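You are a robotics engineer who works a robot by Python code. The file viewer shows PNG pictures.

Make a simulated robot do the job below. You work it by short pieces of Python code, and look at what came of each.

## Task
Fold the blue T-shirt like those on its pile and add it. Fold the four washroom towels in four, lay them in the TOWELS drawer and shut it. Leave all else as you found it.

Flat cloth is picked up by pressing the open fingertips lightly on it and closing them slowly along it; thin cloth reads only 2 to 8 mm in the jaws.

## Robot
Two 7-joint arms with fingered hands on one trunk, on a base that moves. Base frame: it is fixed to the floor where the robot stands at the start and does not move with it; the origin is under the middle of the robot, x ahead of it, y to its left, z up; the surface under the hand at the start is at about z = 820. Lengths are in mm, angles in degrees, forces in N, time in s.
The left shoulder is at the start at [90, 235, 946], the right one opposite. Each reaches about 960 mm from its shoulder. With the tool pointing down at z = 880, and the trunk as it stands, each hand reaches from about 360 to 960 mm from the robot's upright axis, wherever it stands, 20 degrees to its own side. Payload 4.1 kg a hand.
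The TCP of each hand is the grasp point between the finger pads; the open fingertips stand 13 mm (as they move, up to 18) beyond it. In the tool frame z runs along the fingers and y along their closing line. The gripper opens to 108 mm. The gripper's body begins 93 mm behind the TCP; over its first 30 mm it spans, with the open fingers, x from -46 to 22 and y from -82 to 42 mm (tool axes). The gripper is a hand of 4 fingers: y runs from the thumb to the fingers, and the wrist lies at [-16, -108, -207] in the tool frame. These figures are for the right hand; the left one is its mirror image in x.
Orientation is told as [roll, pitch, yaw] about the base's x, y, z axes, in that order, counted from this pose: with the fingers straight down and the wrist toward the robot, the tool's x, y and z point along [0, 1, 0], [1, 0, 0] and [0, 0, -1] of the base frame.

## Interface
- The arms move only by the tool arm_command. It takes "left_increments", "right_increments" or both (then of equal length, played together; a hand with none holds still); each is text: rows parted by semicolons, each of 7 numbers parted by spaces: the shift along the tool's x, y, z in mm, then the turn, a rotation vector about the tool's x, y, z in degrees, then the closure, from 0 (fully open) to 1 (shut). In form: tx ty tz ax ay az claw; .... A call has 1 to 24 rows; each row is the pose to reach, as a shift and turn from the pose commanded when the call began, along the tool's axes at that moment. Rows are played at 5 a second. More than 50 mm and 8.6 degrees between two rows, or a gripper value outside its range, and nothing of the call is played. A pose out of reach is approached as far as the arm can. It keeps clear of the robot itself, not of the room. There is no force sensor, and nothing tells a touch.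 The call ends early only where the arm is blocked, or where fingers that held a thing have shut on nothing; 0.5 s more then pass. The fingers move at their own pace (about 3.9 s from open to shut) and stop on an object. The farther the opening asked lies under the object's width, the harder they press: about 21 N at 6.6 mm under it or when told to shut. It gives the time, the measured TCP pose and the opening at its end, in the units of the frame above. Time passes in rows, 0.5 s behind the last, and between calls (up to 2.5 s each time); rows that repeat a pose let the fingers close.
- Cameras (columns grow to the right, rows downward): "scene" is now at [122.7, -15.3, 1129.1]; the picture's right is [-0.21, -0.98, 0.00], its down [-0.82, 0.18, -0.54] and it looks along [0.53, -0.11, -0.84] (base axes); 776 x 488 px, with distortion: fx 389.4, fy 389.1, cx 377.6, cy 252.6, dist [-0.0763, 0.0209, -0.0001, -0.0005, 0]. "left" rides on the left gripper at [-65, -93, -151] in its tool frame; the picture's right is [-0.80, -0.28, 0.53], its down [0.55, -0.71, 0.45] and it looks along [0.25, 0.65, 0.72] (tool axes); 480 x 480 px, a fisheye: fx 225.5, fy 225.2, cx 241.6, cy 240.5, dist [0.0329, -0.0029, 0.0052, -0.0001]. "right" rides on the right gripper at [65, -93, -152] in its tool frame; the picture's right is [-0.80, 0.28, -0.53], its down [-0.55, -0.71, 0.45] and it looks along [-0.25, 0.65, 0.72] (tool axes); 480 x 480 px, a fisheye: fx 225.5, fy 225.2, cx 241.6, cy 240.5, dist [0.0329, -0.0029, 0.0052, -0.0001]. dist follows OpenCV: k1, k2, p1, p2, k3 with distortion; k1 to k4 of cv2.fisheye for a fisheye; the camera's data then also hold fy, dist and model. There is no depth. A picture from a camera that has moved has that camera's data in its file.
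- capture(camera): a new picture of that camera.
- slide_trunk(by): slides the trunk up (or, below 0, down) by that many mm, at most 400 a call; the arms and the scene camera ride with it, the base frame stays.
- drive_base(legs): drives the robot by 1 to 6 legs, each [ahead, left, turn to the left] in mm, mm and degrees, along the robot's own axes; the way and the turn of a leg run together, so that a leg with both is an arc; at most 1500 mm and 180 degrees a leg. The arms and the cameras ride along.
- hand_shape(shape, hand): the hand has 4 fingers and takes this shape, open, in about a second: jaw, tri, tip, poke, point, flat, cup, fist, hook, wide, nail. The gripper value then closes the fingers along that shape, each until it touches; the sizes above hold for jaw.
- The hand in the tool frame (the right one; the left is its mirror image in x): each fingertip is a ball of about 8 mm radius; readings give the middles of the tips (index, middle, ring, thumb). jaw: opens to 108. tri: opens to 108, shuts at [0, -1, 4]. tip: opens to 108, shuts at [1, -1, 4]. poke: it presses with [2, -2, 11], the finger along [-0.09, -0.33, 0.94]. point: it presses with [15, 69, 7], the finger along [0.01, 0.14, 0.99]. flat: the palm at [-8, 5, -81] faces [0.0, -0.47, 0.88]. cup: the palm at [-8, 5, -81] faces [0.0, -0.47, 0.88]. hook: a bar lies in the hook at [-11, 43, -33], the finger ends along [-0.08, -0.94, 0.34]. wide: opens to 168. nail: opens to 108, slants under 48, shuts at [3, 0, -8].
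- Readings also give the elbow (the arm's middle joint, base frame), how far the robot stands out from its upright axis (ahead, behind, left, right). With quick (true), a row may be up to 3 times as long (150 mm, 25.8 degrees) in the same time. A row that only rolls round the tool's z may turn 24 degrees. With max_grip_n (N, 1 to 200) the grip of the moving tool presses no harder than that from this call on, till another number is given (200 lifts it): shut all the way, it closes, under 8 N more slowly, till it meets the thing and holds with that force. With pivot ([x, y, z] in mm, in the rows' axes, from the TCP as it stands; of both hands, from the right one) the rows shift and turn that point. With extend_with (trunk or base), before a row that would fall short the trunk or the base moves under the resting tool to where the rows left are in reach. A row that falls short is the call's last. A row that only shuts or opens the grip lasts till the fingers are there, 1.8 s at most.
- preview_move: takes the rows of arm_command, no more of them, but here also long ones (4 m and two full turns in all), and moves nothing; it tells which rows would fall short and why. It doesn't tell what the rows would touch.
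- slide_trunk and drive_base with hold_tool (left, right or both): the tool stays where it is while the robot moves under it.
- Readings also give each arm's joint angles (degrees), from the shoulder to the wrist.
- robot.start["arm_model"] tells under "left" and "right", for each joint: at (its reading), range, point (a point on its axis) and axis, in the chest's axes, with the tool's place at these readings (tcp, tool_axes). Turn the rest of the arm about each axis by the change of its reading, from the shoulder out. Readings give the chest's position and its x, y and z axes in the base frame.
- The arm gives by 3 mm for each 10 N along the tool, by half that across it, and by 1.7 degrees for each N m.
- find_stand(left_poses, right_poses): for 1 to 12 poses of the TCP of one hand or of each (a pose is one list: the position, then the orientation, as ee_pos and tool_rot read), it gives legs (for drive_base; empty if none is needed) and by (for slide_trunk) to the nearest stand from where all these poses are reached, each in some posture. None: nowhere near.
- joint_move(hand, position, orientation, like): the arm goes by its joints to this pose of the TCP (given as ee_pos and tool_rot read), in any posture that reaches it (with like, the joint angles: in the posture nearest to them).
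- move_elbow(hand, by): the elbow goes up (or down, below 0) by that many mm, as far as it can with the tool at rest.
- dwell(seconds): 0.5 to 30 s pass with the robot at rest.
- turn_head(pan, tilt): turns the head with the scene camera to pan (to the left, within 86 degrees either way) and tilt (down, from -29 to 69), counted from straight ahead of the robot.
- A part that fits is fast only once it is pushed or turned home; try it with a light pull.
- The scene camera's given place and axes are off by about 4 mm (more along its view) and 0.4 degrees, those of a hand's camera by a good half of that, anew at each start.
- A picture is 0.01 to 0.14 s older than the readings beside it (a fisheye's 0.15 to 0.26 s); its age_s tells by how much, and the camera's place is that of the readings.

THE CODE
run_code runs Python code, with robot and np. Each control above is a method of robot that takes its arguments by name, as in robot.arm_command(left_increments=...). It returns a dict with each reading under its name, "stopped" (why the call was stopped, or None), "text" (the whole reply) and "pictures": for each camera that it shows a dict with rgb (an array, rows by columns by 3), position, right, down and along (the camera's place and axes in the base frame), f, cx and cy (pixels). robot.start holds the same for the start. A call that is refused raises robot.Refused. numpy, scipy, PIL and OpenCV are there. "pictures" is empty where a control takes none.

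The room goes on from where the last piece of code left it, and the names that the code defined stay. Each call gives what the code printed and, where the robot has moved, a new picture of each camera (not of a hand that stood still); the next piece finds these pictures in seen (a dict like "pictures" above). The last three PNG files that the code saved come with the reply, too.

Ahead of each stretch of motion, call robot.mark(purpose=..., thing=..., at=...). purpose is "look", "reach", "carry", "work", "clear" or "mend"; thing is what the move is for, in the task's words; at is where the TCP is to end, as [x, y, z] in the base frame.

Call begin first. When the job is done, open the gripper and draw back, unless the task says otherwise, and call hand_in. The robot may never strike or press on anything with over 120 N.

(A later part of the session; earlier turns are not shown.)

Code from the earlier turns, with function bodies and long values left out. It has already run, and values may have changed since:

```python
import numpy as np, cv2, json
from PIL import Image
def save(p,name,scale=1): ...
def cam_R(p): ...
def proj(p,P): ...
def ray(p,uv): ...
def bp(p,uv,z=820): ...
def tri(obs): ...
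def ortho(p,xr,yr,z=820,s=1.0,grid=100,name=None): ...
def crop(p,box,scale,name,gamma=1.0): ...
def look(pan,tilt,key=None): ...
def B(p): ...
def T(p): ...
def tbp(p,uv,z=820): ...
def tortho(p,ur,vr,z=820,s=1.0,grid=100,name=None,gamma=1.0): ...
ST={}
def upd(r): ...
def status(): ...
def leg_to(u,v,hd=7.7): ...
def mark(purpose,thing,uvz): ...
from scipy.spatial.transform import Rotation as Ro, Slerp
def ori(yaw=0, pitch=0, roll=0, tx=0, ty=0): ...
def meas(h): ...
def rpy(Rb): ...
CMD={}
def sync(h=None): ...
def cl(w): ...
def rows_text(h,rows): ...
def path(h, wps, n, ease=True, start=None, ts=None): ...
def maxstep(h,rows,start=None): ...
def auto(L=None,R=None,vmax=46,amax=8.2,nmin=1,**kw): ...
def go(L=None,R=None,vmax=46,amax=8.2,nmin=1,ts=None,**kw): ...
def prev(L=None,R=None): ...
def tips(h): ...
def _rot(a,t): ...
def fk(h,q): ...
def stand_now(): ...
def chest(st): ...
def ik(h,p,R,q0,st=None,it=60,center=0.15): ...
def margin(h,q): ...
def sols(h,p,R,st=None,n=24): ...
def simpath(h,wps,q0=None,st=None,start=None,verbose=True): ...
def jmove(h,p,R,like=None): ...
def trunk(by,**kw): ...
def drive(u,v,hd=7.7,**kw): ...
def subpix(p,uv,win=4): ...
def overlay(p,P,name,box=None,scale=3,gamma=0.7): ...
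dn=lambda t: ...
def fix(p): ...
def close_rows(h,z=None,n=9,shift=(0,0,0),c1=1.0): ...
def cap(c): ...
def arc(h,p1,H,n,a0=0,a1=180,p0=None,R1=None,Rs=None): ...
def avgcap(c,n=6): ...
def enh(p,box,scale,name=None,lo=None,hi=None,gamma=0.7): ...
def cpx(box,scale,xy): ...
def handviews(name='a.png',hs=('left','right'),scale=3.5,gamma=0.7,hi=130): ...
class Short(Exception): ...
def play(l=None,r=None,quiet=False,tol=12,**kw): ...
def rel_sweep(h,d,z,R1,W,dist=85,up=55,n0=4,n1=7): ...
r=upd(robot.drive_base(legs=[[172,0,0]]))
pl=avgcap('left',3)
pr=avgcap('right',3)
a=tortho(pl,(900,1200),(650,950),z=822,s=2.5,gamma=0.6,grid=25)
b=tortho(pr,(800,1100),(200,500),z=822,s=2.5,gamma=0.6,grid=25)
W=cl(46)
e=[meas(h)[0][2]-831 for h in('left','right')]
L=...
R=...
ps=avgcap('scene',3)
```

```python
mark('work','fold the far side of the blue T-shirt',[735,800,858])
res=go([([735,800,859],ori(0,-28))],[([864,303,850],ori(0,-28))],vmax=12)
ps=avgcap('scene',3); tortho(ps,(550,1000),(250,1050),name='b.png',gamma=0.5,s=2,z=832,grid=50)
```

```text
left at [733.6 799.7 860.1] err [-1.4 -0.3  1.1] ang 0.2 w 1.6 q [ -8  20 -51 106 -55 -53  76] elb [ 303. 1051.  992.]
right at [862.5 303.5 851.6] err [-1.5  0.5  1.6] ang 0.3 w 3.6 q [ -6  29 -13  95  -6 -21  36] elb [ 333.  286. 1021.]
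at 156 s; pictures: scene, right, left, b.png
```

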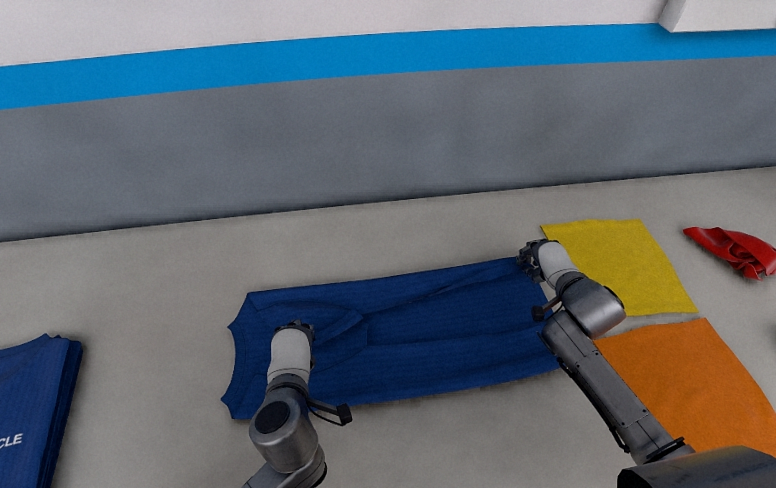

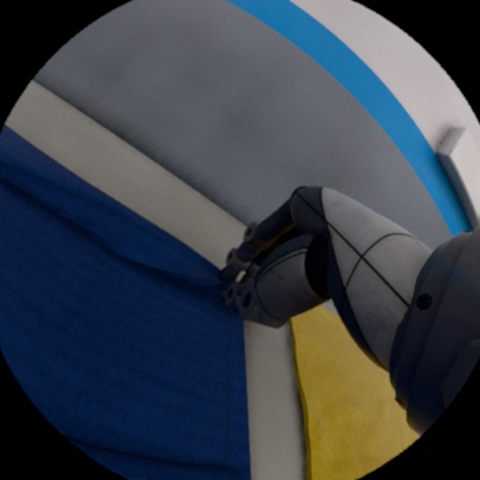

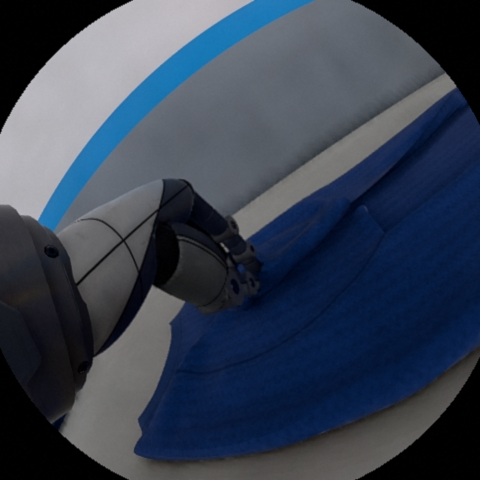

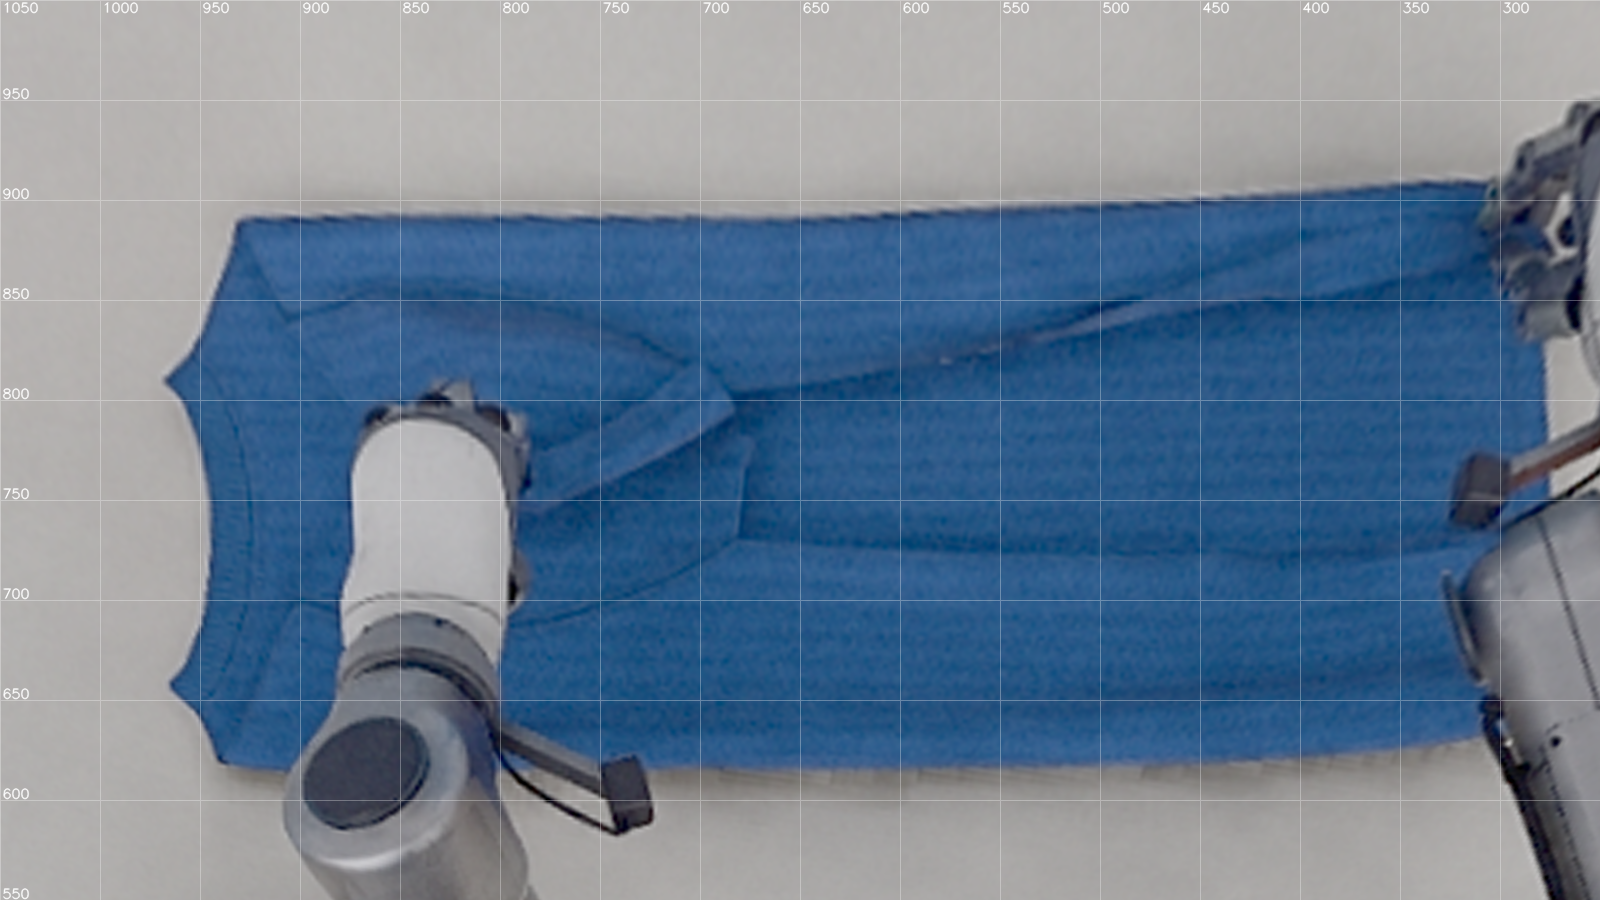

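```python
mark('clear','blue T-shirt',[640,790,910])
W=cl(30)
l0=path('left',[([724,800,857],)],2,ease=False); r0=path('right',[([858,303,850],)],2,ease=False)
def rel_sweep(h,d,z,R1,W,dist=85,up=55,n0=4,n1=7,start=None):
    s=start or CMD[h]; p=np.array(s[0],float); d=np.array(d,float)
    a=path(h,[([p[0],p[1],(p[2]+z)/2],R1,W)],n0+1,ease=False,start=s); a=[(q,R,W) for q,R,c in a]
    e=p+d*dist; e[2]=z; m=p+d*20; m[2]=z; f=e+d*15+[0,0,up]
    return a+path(h,[(m,),(e,),(f,)],n1,start=a[-1])
l=l0+rel_sweep('left',(-1,-0.15,0),851,ori(0,0),W,dist=75,n1=9,start=l0[-1])
r=r0+rel_sweep('right',(-1,0,0),845,ori(0,0),W,dist=85,n1=9,start=r0[-1])
prev([x[:2] for x in l],[x[:2] for x in r])
res=play(l,r)
ps=avgcap('scene',3); tortho(ps,(550,1000),(250,1050),name='b.png',gamma=0.5,s=2,z=832,grid=50)
pl=avgcap('left',3);pr=avgcap('right',3)
Image.fromarray(np.hstack([enh(pl,(100,100,420,400),2.5,hi=130),enh(pr,(30,100,350,400),2.5,hi=130)])).save('a.png')
```

```text
every row is in reach
left fingertips at the last pose, as now bent (base frame): [[534.0, 856.0, 901.0], [528.0, 875.0, 902.0], [522.0, 891.0, 906.0], [520.0, 862.0, 905.0]]
right fingertips at the last pose, as now bent (base frame): [[717.0, 413.0, 896.0], [720.0, 394.0, 896.0], [717.0, 376.0, 900.0], [704.0, 403.0, 899.0]]
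left at [632.1 786.9 906.8] err [-1.9  0.4  0.8] ang 0.2 w 32.0 q [ -7  16 -56 130 -27 -90  50] elb [ 305. 1025.  986.]
right at [756.1 303.1 900.5] err [-1.9  0.1  0.5] ang 0.1 w 30.8 q [ -7  54 -22 121  20 -58  43] elb [ 330.  164. 1122.]
at 160 s; pictures: scene, right, left, b.png, a.png
```

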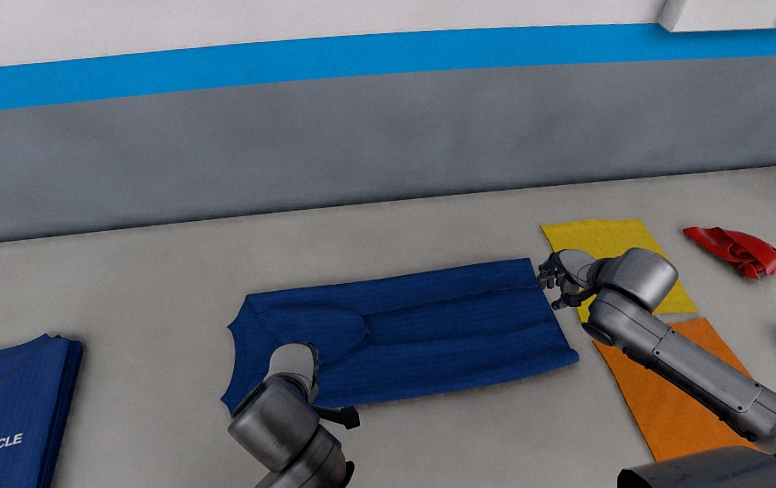

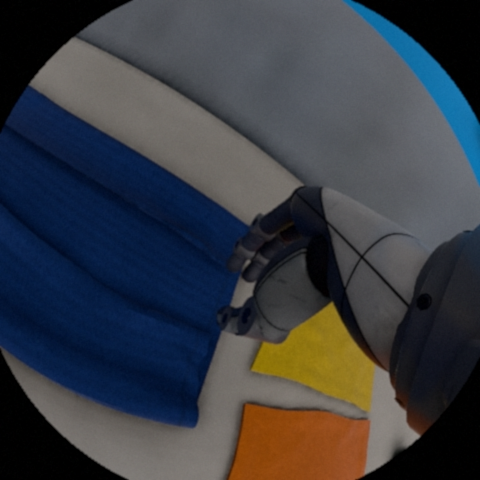

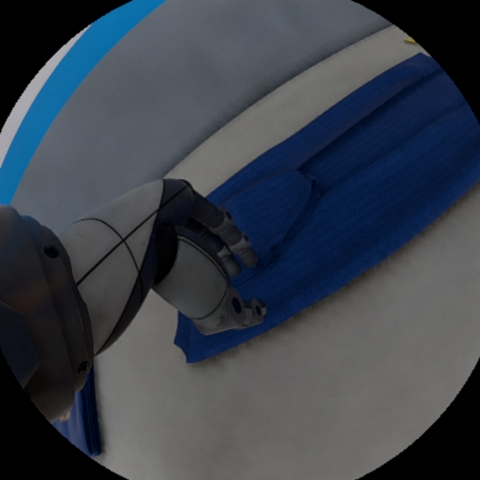

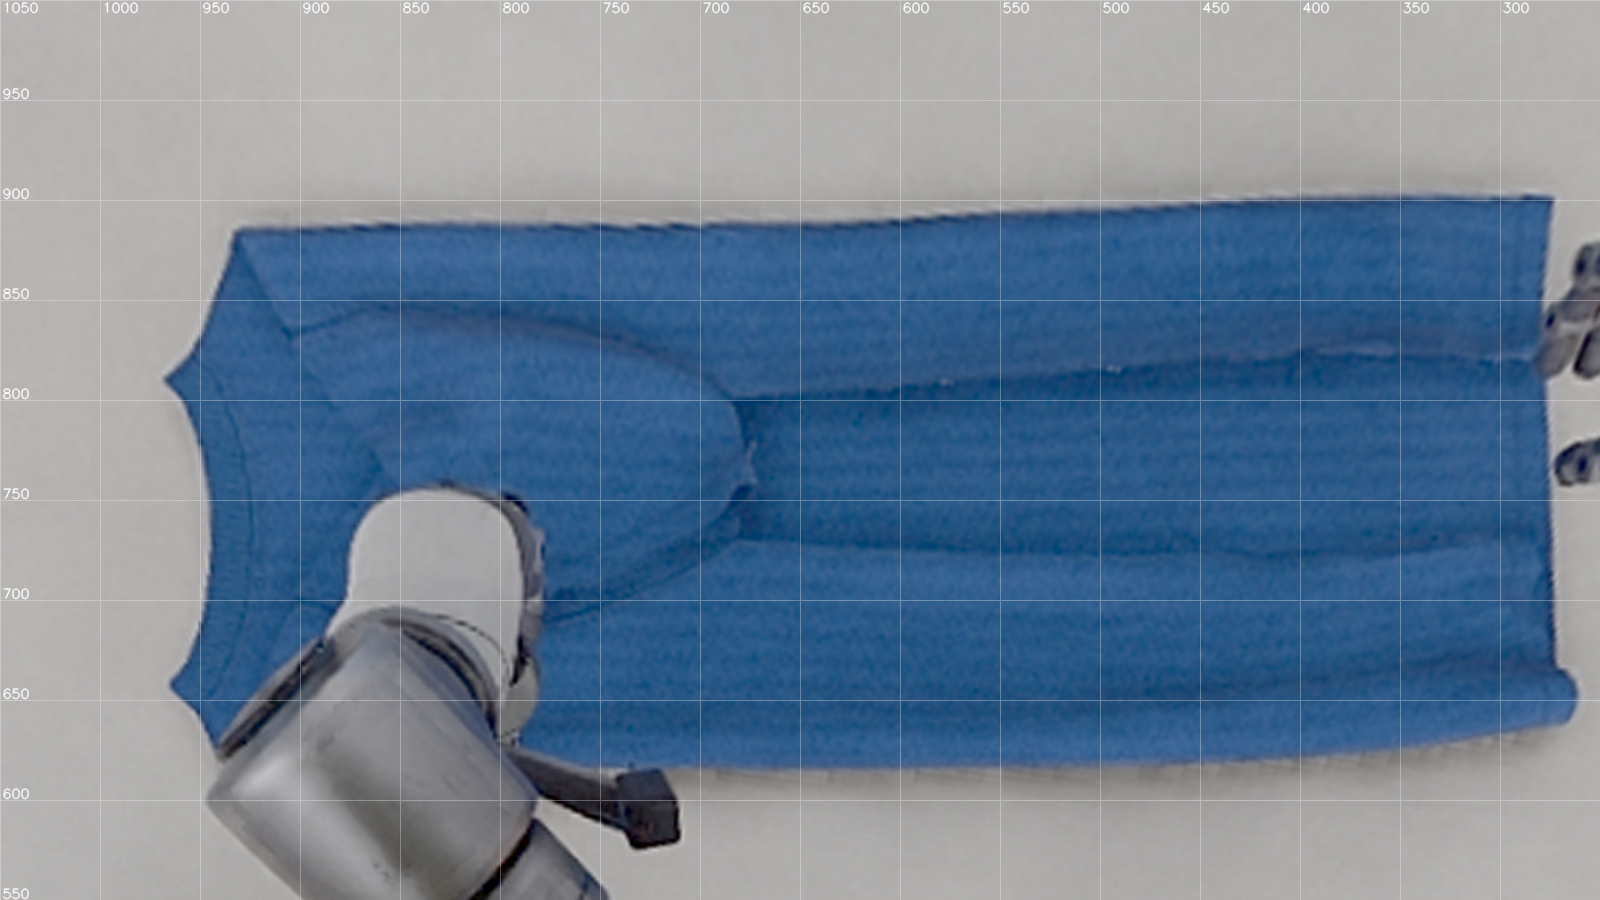

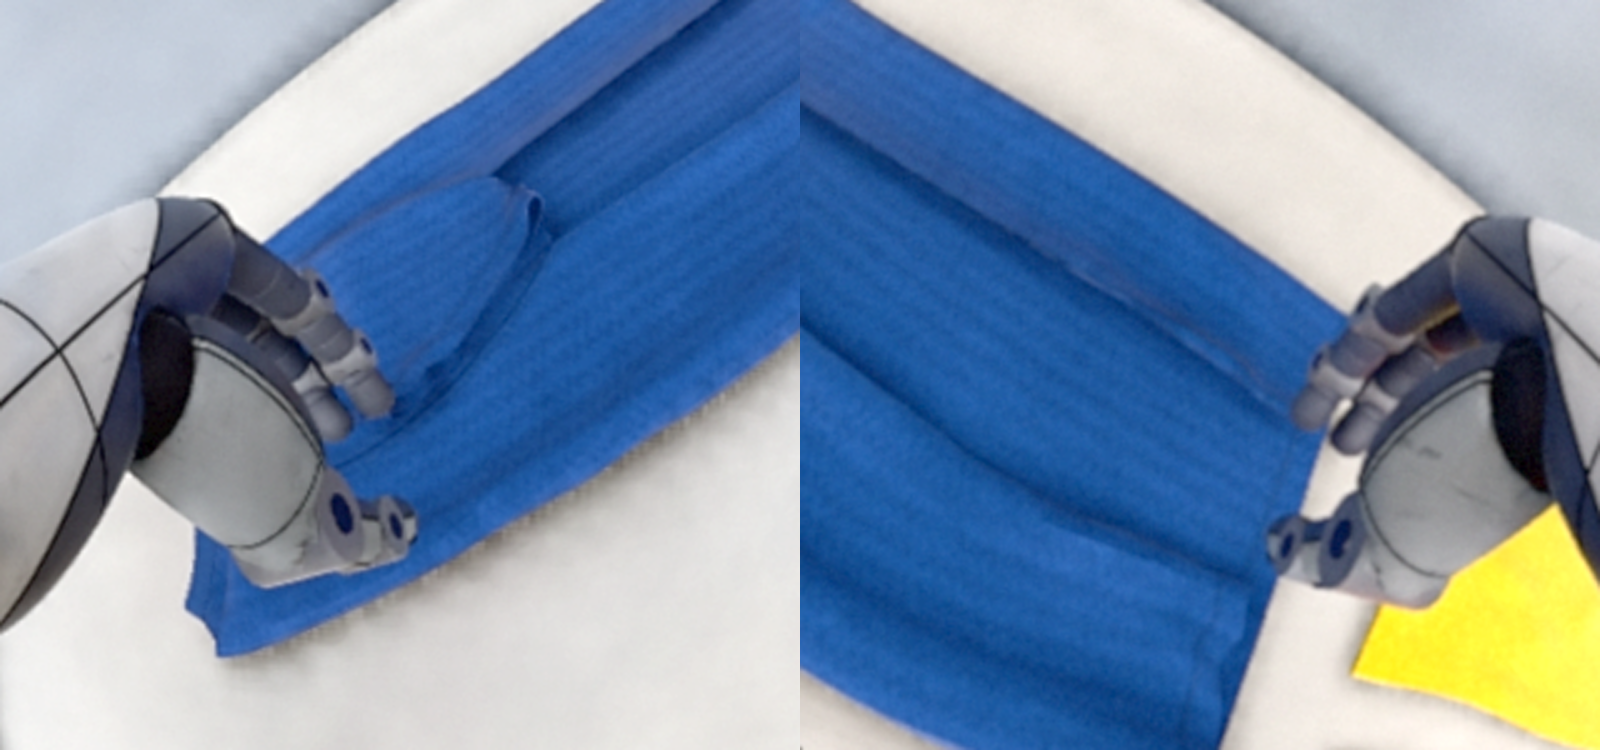

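```python
def both(st,LW,RW,ql=None,qr=None):
    ql=ST['left_joint angles'] if ql is None else ql; qr=ST['right_joint angles'] if qr is None else qr
    s0=stand_now(); c0,R0_=chest(s0); c1,R1_=chest(st); M=R1_@R0_.T
    out=[]
    for h,Wp,q in(('left',LW,ql),('right',RW,qr)):
        if Wp: out.append(simpath(h,Wp,q0=q,st=st,start=[c1+M@(CMD[h][0]-c0),M@CMD[h][1],0]))
    return out
LW=[([860,310,880],ori(-90)),([865,305,835],ori(-90)),([862,450,1060],ori(-90,0,0)),([858,610,1120],ori(-90,0,-8)),([852,780,1030],ori(-90,0,-16)),([848,900,860],ori(-90,0,-25))]
RW=[([680,310,880],ori(90)),([680,305,835],ori(90)),([677,450,1060],ori(90,0,0)),([672,610,1120],ori(90,0,-5)),([666,780,1030],ori(90,0,-10)),([662,900,860],ori(90,0,-15))]
print(ori(-90,0,-25)[:,2])
for st in [(275,560,0,1300),(275,600,0,1270),(275,560,0,1360)]:
    print(st); both(st,LW,RW)
```

```text
[ 0.         -0.42261826 -0.90630779]
(275, 560, 0, 1300)
   left [860 310 880] [ 64   0 -67  65  72 -53 -22] err 0 marg 17 elb [ 691.  705. 1132.]
   left [865 305 835] [ 63  -4 -70  54  76 -48 -30] err 0 marg 19 elb [ 679.  679. 1126.]
   left [ 862  450 1060] [ 71  28 -61  99  83 -63 -10] err 0 marg 26 elb [ 732.  867. 1226.]
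   left [ 858  610 1120] [ 63  51 -49 112 100 -63 -23] err 0 marg 32 elb [ 671. 1016. 1244.]
   left [ 852  780 1030] [ 40  61 -34 104 115 -67 -54] err 0 marg 32 elb [ 564. 1099. 1187.]
   left [848 900 860] [ 27  49 -21  70 116 -84 -89] err 0 marg 31 elb [ 533. 1063. 1090.]
   right [680 310 880] [ 27  75 -57 131  84 -45 -40] err 0 marg 13 elb [ 474.  -32. 1207.]
   right [680 305 835] [ 24  71 -58 125  82 -44 -44] err 0 marg 16 elb [ 471.  -24. 1179.]
   right [ 677  450 1060] [  25   22  -11  144   77 -115  -11] err 4 marg 0 elb [547. 199. 993.]
   right [ 672  610 1120] [ 64  32 -51 138  75 -84  20] err 3 marg 0 elb [ 711.  208. 1193.]
   right [ 666  780 1030] [ 77  11 -76 113  65 -69  27] err 0 marg 11 elb [ 736.  371. 1225.]
   right [662 900 860] [ 74 -14 -90  73  64 -56  17] err 0 marg 9 elb [ 664.  515. 1166.]
(275, 600, 0, 1270)
   left [860 310 880] [ 69  -5 -67  59  75 -53 -22] err 0 marg 17 elb [ 692.  705. 1128.]
   left [865 305 835] [ 69  -9 -70  47  80 -48 -30] err 0 marg 14 elb [ 677.  678. 1123.]
   left [ 862  450 1060] [ 77  24 -62  95  85 -63  -8] err 0 marg 22 elb [ 743.  871. 1223.]
   left [ 858  610 1120] [ 69  47 -50 110  99 -63 -18] err 0 marg 34 elb [ 693. 1028. 1233.]
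   left [ 852  780 1030] [ 44  60 -36 108 113 -64 -47] err 0 marg 32 elb [ 583. 1130. 1169.]
   left [848 900 860] [ 26  50 -22  81 116 -79 -81] err 0 marg 36 elb [ 527. 1110. 1063.]
   right [680 310 880] [ 24  81 -50 131  94 -47 -48] err 0 marg 13 elb [ 452.   -6. 1212.]
   right [680 305 835] [ 21  77 -52 126  91 -46 -51] err 0 marg 16 elb [ 450.    0. 1181.]
   right [ 677  450 1060] [  27   26   -2  144   89 -115   -9] err 11 marg 0 elb [557. 211. 983.]
   right [ 672  610 1120] [ 62  36 -42 141  83 -88  19] err 30 marg 0 elb [ 702.  221. 1166.]
   right [ 666  780 1030] [ 78  17 -72 120  68 -72  28] err 0 marg 6 elb [ 742.  374. 1210.]
   right [662 900 860] [ 75  -6 -89  86  62 -59  22] err 0 marg 17 elb [ 693.  512. 1150.]
(275, 560, 0, 1360)
   left [860 310 880] [ 62  -4 -70  54  75 -47 -30] err 0 marg 18 elb [ 675.  682. 1176.]
   left [865 305 835] [ 62 -12 -69  35  84 -44 -45] err 0 marg 11 elb [ 653.  632. 1178.]
   left [ 862  450 1060] [ 67  26 -65  97  80 -59 -13] err 0 marg 22 elb [ 723.  865. 1254.]
   left [ 858  610 1120] [ 59  49 -52 111  96 -59 -26] err 0 marg 33 elb [ 663. 1016. 1275.]
   left [ 852  780 1030] [ 37  59 -37 101 113 -64 -60] err 0 marg 34 elb [ 560. 1091. 1223.]
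   left [848 900 860] [ 29  43 -23  58 113 -85 -98] err 0 marg 30 elb [ 551. 1035. 1133.]
   right [680 310 880] [ 27  70 -64 124  80 -40 -43] err 0 marg 20 elb [ 483.  -20. 1240.]
   right [680 305 835] [ 25  66 -65 118  80 -39 -48] err 0 marg 23 elb [ 480.  -10. 1211.]
   right [ 677  450 1060] [ 42  62 -55 144  73 -60  -6] err 0 marg 0 elb [ 568.   22. 1245.]
   right [ 672  610 1120] [ 64  36 -65 138  67 -72  20] err 0 marg 0 elb [ 705.  185. 1261.]
   right [ 666  780 1030] [ 72  10 -81 110  59 -66  25] err 0 marg 12 elb [ 724.  369. 1246.]
   right [662 900 860] [ 66 -18 -92  63  60 -53  11] err 0 marg 5 elb [ 633.  523. 1184.]
at 160 s; pictures: none, as the robot has not moved
```

```python
def simq(h,wps,st,q0=None,start=None):
    q=np.array(q0 if q0 is not None else ST[h+'_joint angles'],float)
    if start is None:
        s0=stand_now(); c0,R0_=chest(s0); c1,R1_=chest(st); M=R1_@R0_.T; start=[c1+M@(CMD[h][0]-c0),M@CMD[h][1],0]
    s=list(start); we=0; wm=99; ext=0
    for k,w in enumerate(wps):
        n=int(max(2,np.linalg.norm(np.array(w[0])-s[0])/60,np.degrees(Ro.from_matrix(s[1].T@w[1]).magnitude())/12))
        for p,R,c in path(h,[w[:2]],n,ease=False,start=s):
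            q,e,a,pts=ik(h,p,R,q,st,it=13); we=max(we,e,a)
            if k>0: wm=min(wm,margin(h,q),q[3]-25)
        s=[np.array(w[0],float),w[1],0]
    return round(we),round(wm)
LW=[([860,310,880],ori(-80)),([865,305,835],ori(-80)),([862,450,1020],ori(-80,0,0)),([858,610,1070],ori(-80,0,-8)),([852,780,1000],ori(-80,0,-16)),([848,900,860],ori(-80,0,-25))]
RW=[([680,310,880],ori(85)),([680,305,835],ori(85)),([677,450,1020],ori(85,0,0)),([672,610,1070],ori(85,0,-5)),([666,780,1000],ori(85,0,-10)),([662,900,860],ori(85,0,-15))]
for z in (1360,1300):
  for u in (200,235):
    for v in (540,600):
        for hd in (0,-12):
            st=(u,v,hd,z); print(st,simq('left',LW,st),simq('right',RW,st))
```

```text
(200, 540, 0, 1360) (36, -16) (19, 0)
(200, 540, -12, 1360) (0, 18) (117, 0)
(200, 600, 0, 1360) (86, -23) (0, 10)
(200, 600, -12, 1360) (114, -23) (48, 0)
(235, 540, 0, 1360) (0, 3) (1, 0)
(235, 540, -12, 1360) (0, 30) (119, 0)
(235, 600, 0, 1360) (45, -14) (0, 7)
(235, 600, -12, 1360) (0, 18) (33, 0)
(200, 540, 0, 1300) (0, -4) (0, 2)
(200, 540, -12, 1300) (0, 31) (84, 0)
(200, 600, 0, 1300) (45, -23) (0, 10)
(200, 600, -12, 1300) (0, 19) (6, 0)
(235, 540, 0, 1300) (0, 19) (0, 4)
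(235, 540, -12, 1300) (0, 28) (77, 0)
(235, 600, 0, 1300) (9, 2) (0, 4)
(235, 600, -12, 1300) (0, 26) (0, 1)
at 160 s; pictures: none, as the robot has not moved
```

```python
mark('reach','hem of the blue T-shirt',[865,306,890])
drive(235,560,6.0)
W=cl(58)
L=[([760,480,975],ori(-45),W),([865,306,945],ori(-84,0,3),W)]
R=[([690,240,960],ori(45),W),([678,303,945],ori(88,0,3),W)]
prev(L,R)
res=go(L,R)
trunk(-60); status()
pl=avgcap('left',3);pr=avgcap('right',3)
a=tortho(pl,(750,1000),(200,450),z=826,s=3,gamma=0.6,grid=25)
b=tortho(pr,(550,800),(200,450),z=826,s=3,gamma=0.6,grid=25)
Image.fromarray(np.hstack([a,b])).save('a.png')
```

```text
every row is in reach
left fingertips at the last pose, as now bent (base frame): [[813.0, 395.0, 940.0], [831.0, 400.0, 940.0], [849.0, 404.0, 944.0], [812.0, 443.0, 944.0]]
right fingertips at the last pose, as now bent (base frame): [[620.0, 413.0, 942.0], [638.0, 415.0, 942.0], [656.0, 417.0, 946.0], [635.0, 368.0, 940.0]]
left at [865.3 306.  945.1] err [0.3 0.  0.1] ang 0.3 w 56.0 q [ 64  -2 -60  58  66 -57 -21] elb [ 652.  675. 1193.]
right at [677.5 302.7 943.9] err [-0.5 -0.3 -1.1] ang 0.1 w 56.0 q [ 26  68 -48 124  89 -51 -44] elb [ 428.  -27. 1232.]
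left uvz [865.3 305.5 885.9] rot [0.3, 2.7, -76.4] w 56.0 q [ 64.  -2. -60.  57.  66. -57. -21.] elb [ 652.  675. 1134.]
right uvz [677.6 303.2 885.1] rot [0.1, -3.1, 95.6] w 56.0 q [ 26.  68. -48. 124.  89. -51. -44.] elb [ 428.  -27. 1173.]
base uv [234. 551.] hd 6.1 chest z 1300.4 t 166.8 stopped None
at 167 s; pictures: scene, right, left, a.png
```

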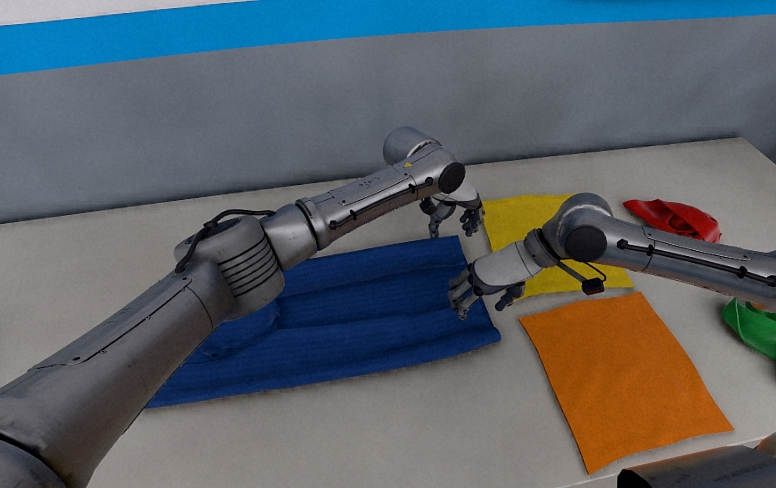

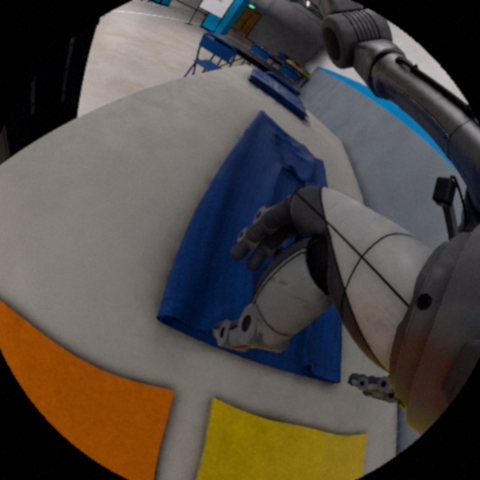

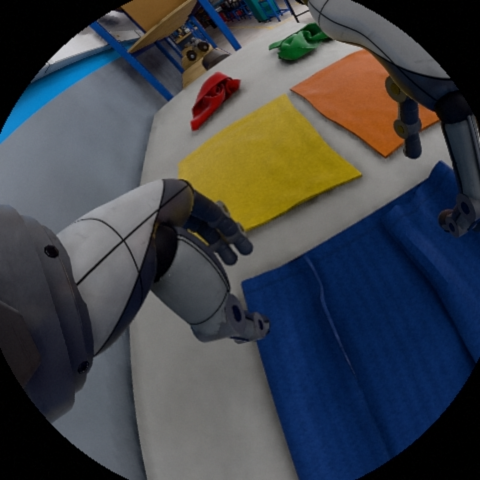

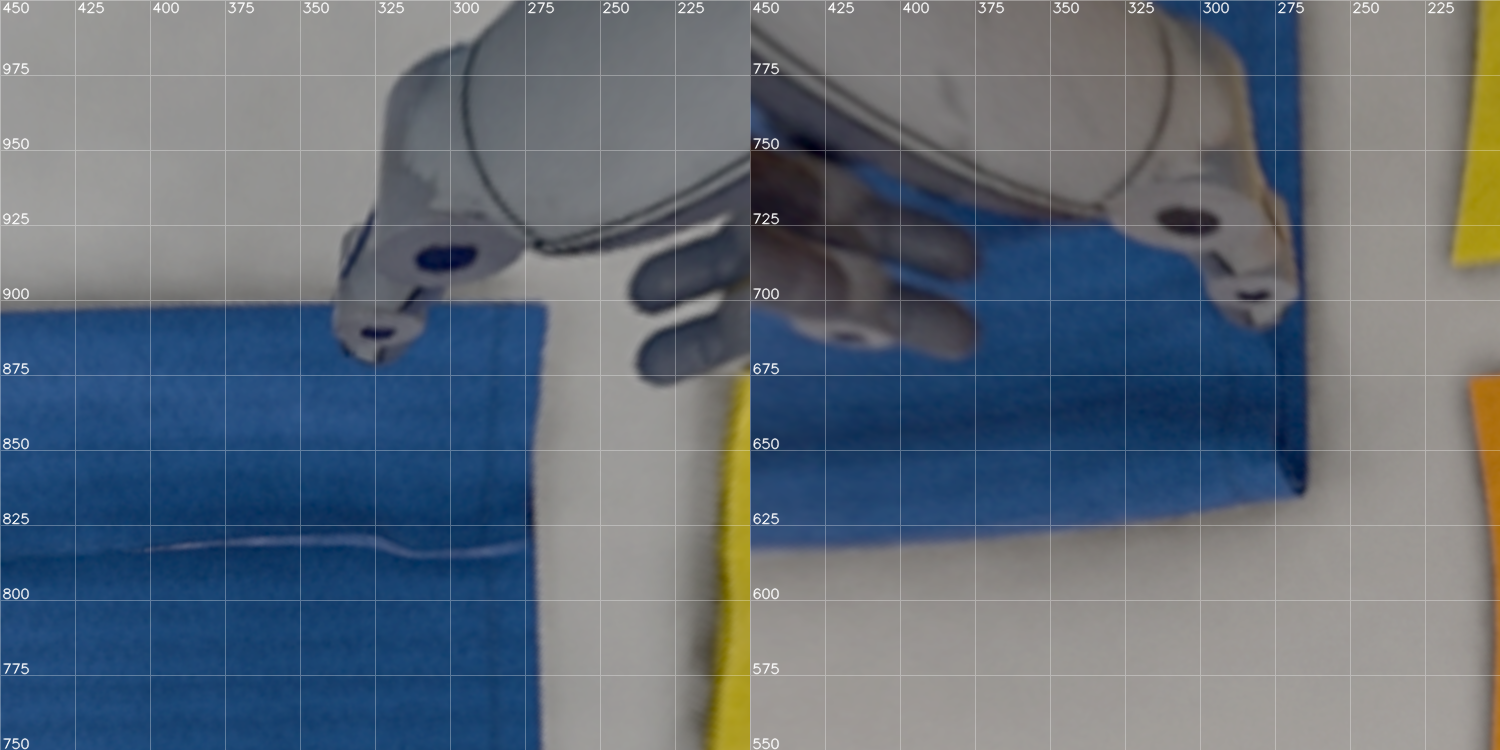

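```python
mark('reach','hem of the blue T-shirt',[862,303,832])
res=go([([862,303,832],ori(-88,0,2.5))],[([674,299,832],ori(90,0,2))],vmax=18)
print(tips('left'),tips('right'))
handviews('b.png')
e=[meas(h)[0][2]-832 for h in('left','right')]
if min(e)>1.2:
    mark('work','pinch the blue T-shirt',[862,318,832])
    res=play(close_rows('left',832,15,shift=(0,16,0)),close_rows('right',832,15,shift=(0,16,0)))
    print(ST['left_fingertips'],ST['right_fingertips'])
    handviews()
```

```text
left at [862.3 303.1 834.7] err [0.3 0.1 2.7] ang 0.3 w 56.4 q [ 69  -4 -74  45  85 -46 -32] elb [ 654.  649. 1154.]
right at [674.1 299.2 834.2] err [0.1 0.2 2.2] ang 0.3 w 56.8 q [ 24  65 -51 119  87 -51 -51] elb [ 430.  -16. 1146.]
[[855.1 267.9 828.3]
 [873.4 267.5 829.5]
 [891.9 267.6 831.9]
 [864.9 339.9 832.9]] [[666.1 336.4 831.5]
 [684.2 336.7 831.6]
 [702.1 335.7 835.8]
 [678.8 263.2 829.9]]
left at [862.1 318.6 833.2] err [ 0.1 -0.4  1.2] ang 0.4 w 12.4 q [ 71   0 -82  50  91 -42 -30] elb [ 668.  670. 1167.]
right at [674.2 314.7 834.5] err [ 0.2 -0.3  2.5] ang 0.3 w 12.0 q [ 25  63 -52 120  85 -51 -48] elb [ 436.   -9. 1139.]
[[-9.4, 11.6, 4.0], [9.2, 14.4, 2.9], [27.6, 10.0, 0.3], [-2.1, -6.3, -0.4]] [[7.8, 12.8, 4.2], [-10.0, 13.6, 2.9], [-27.0, 11.2, -0.1], [2.2, -5.0, 0.7]]
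at 172 s; pictures: scene, right, left, b.png, a.png
```

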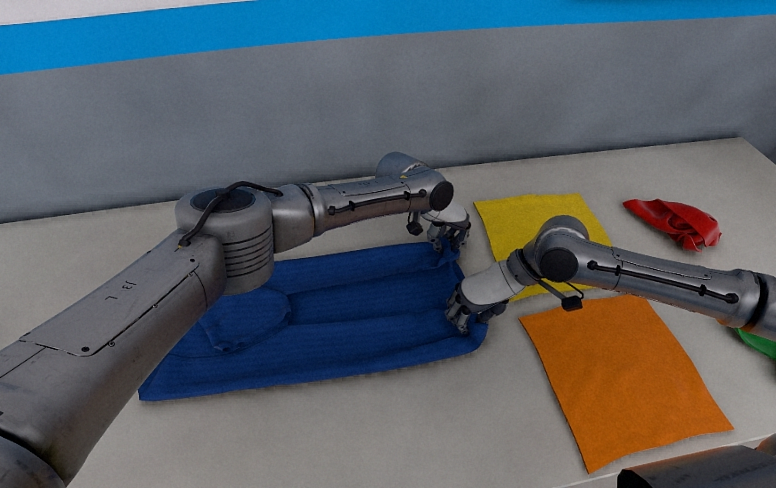

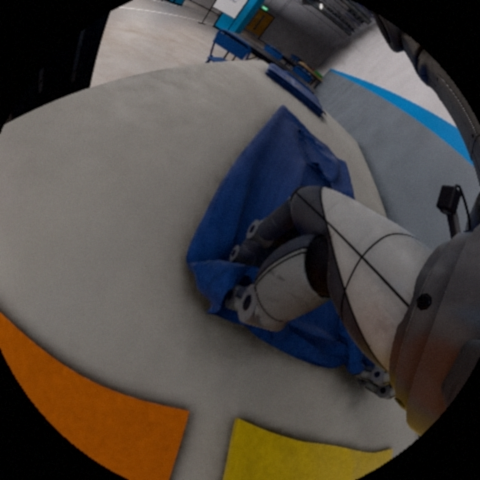

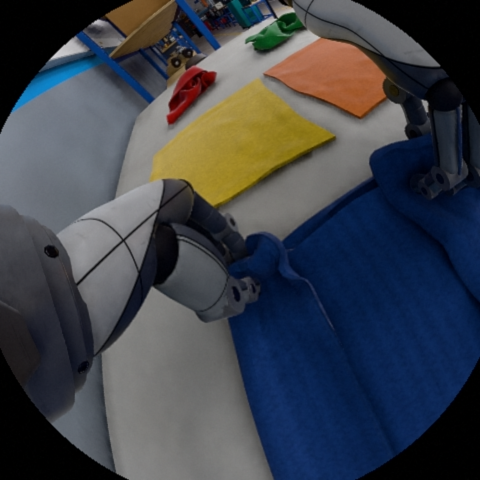

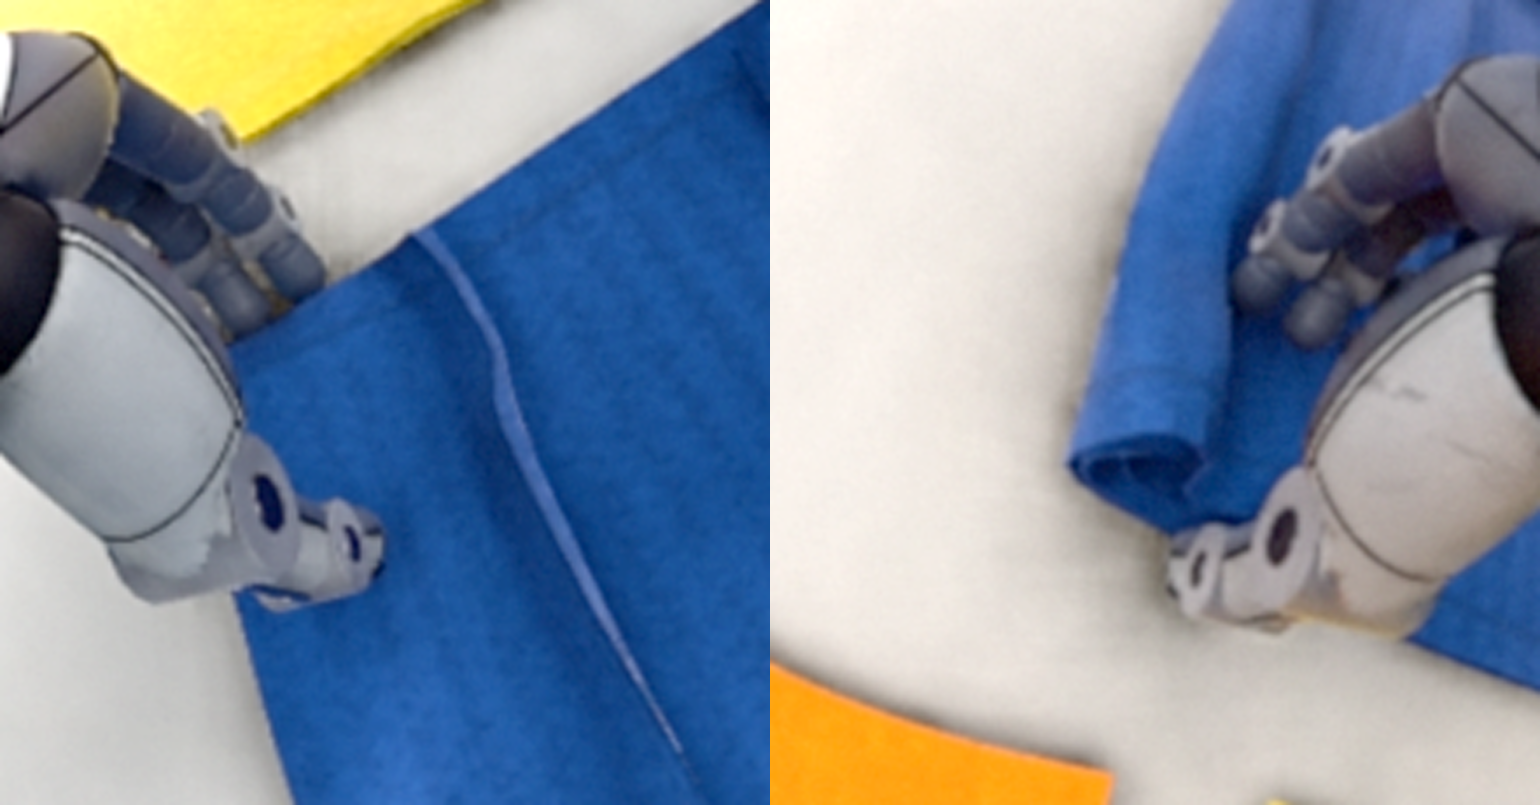

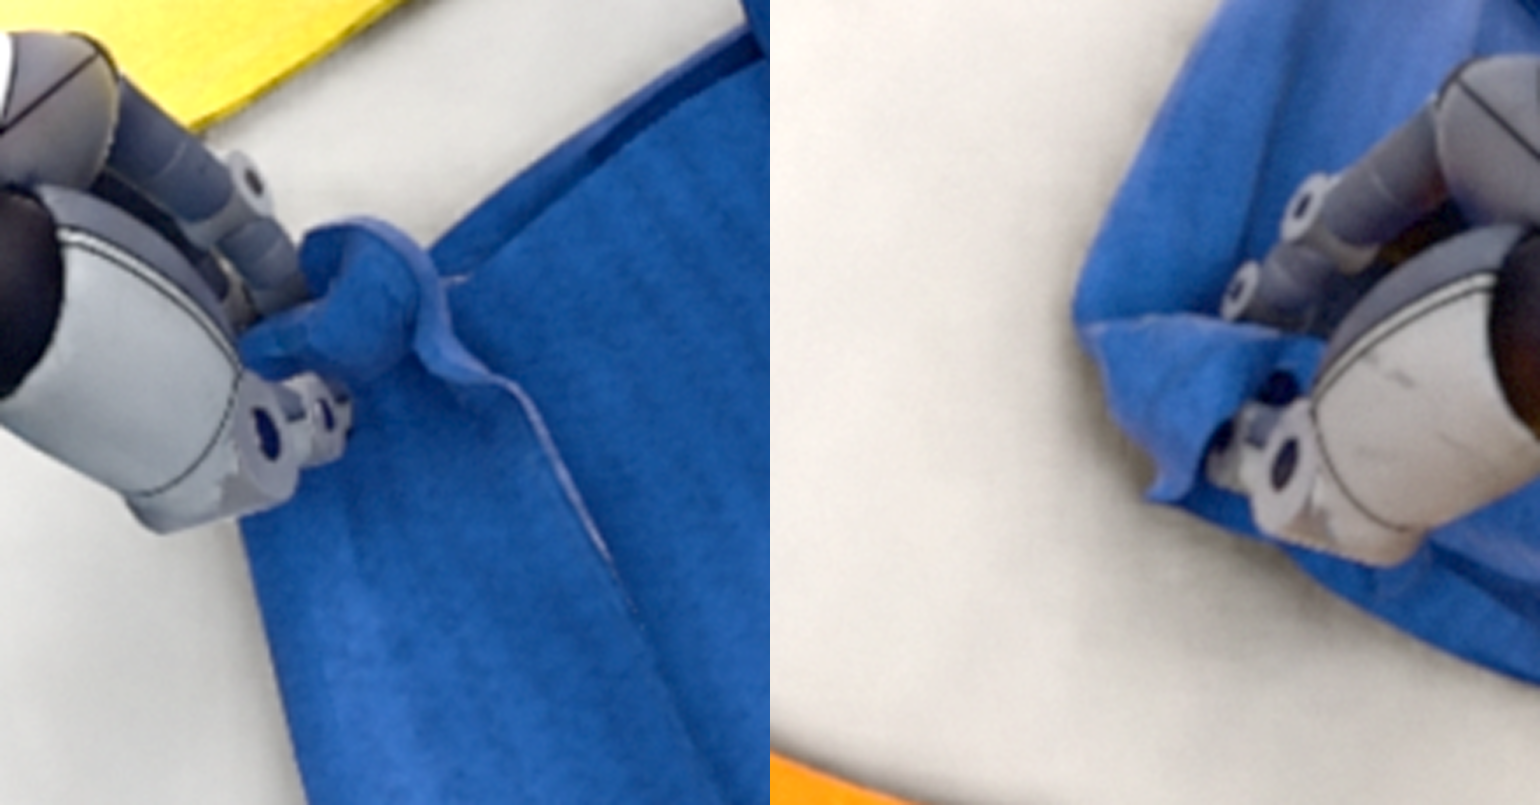

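```python
mark('work','fold the blue T-shirt in half',[858,600,1075])
L=[([863,345,905],ori(-86,0,0)),([862,455,1025],ori(-82,0,0)),([858,600,1075],ori(-80,0,-8))]
R=[([672,342,905],ori(88,0,0)),([668,452,1025],ori(85,0,0)),([664,598,1075],ori(85,0,-5))]
prev(L+[([852,780,1000],ori(-80,0,-16)),([848,890,865],ori(-80,0,-25))],R+[([658,780,1000],ori(85,0,-10)),([654,890,865],ori(85,0,-15))])
res=go(L,R,vmax=32)
print(ST['left_fingertips'],ST['right_fingertips'])
```

```text
right hand would fall short: row 5 (row 5: the arm would meet the robot's body; short by 8.0 mm and 0.0 degrees; the last pose is in reach with the trunk moved by -200.0 mm; with extend_with the robot looks for a place from which the rows are in reach)
left fingertips at the last pose, as now bent (base frame): [[715.0, 982.0, 868.0], [733.0, 986.0, 869.0], [748.0, 996.0, 868.0], [715.0, 1001.0, 864.0]]
right fingertips at the last pose, as now bent (base frame): [[519.0, 979.0, 856.0], [536.0, 981.0, 857.0], [554.0, 980.0, 861.0], [526.0, 964.0, 865.0]]
left at [ 856.5  600.6 1075.5] err [-1.5  0.6  0.5] ang 0.5 w 5.6 q [ 75  57 -72 110 100 -42 -15] elb [ 644. 1011. 1310.]
right at [ 663.2  599.7 1074.1] err [-0.8  1.7 -0.9] ang 0.2 w 8.0 q [ 62  33 -58 134  68 -79  19] elb [ 654.  185. 1178.]
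[[-10.3, 11.3, 5.0], [10.2, 13.4, 5.2], [28.1, 7.2, 0.9], [-2.0, -5.9, -0.1]] [[10.0, 12.0, 3.8], [-10.1, 13.5, 4.0], [-28.1, 8.5, 0.8], [1.3, -4.7, 0.5]]
at 176 s; pictures: scene, right, left
```

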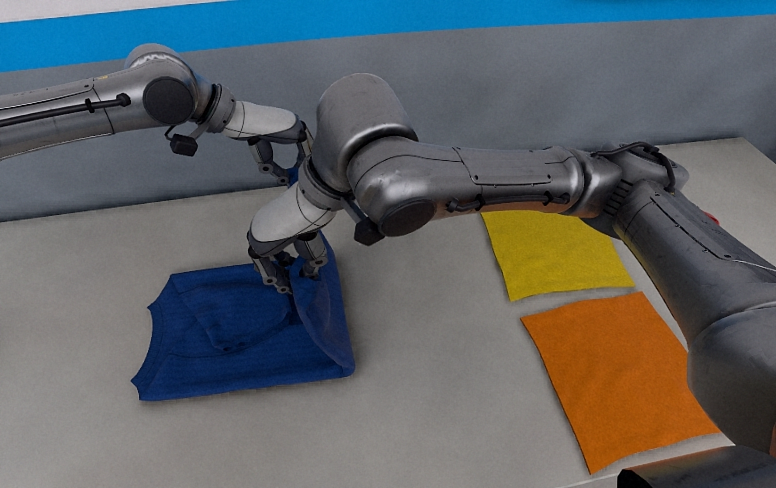

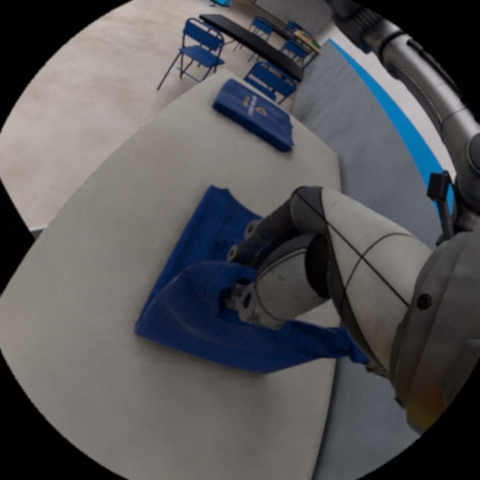

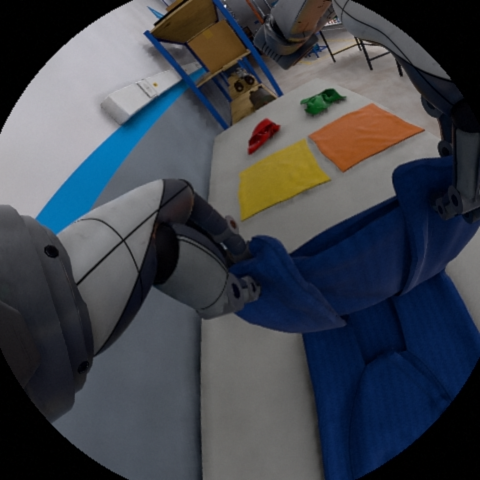

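```python
mark('work','fold the blue T-shirt in half',[856,720,1075])
r=drive(232,672,6.0); status()
ps=avgcap('scene',3); tortho(ps,(500,1000),(450,1100),name='b.png',gamma=0.5,s=2,z=824,grid=50)
pl=avgcap('left',3);pr=avgcap('right',3)
tortho(pr,(500,1000),(450,1100),name='a.png',gamma=0.5,s=1.5,z=824,grid=50)
```

```text
left uvz [ 854.3  720.1 1075.5] rot [-1.3, -7.6, -72.0] w 5.2 q [ 75.  57. -72. 110. 100. -42. -15.] elb [ 642. 1130. 1310.]
right uvz [ 661.1  719.4 1074.1] rot [-0.6, 5.1, 92.8] w 8.0 q [ 62.  33. -58. 134.  68. -79.  19.] elb [ 651.  305. 1178.]
base uv [233. 671.] hd 5.7 chest z 1297.5 t 178.3 stopped None
at 184 s; pictures: scene, right, left, b.png, a.png
```

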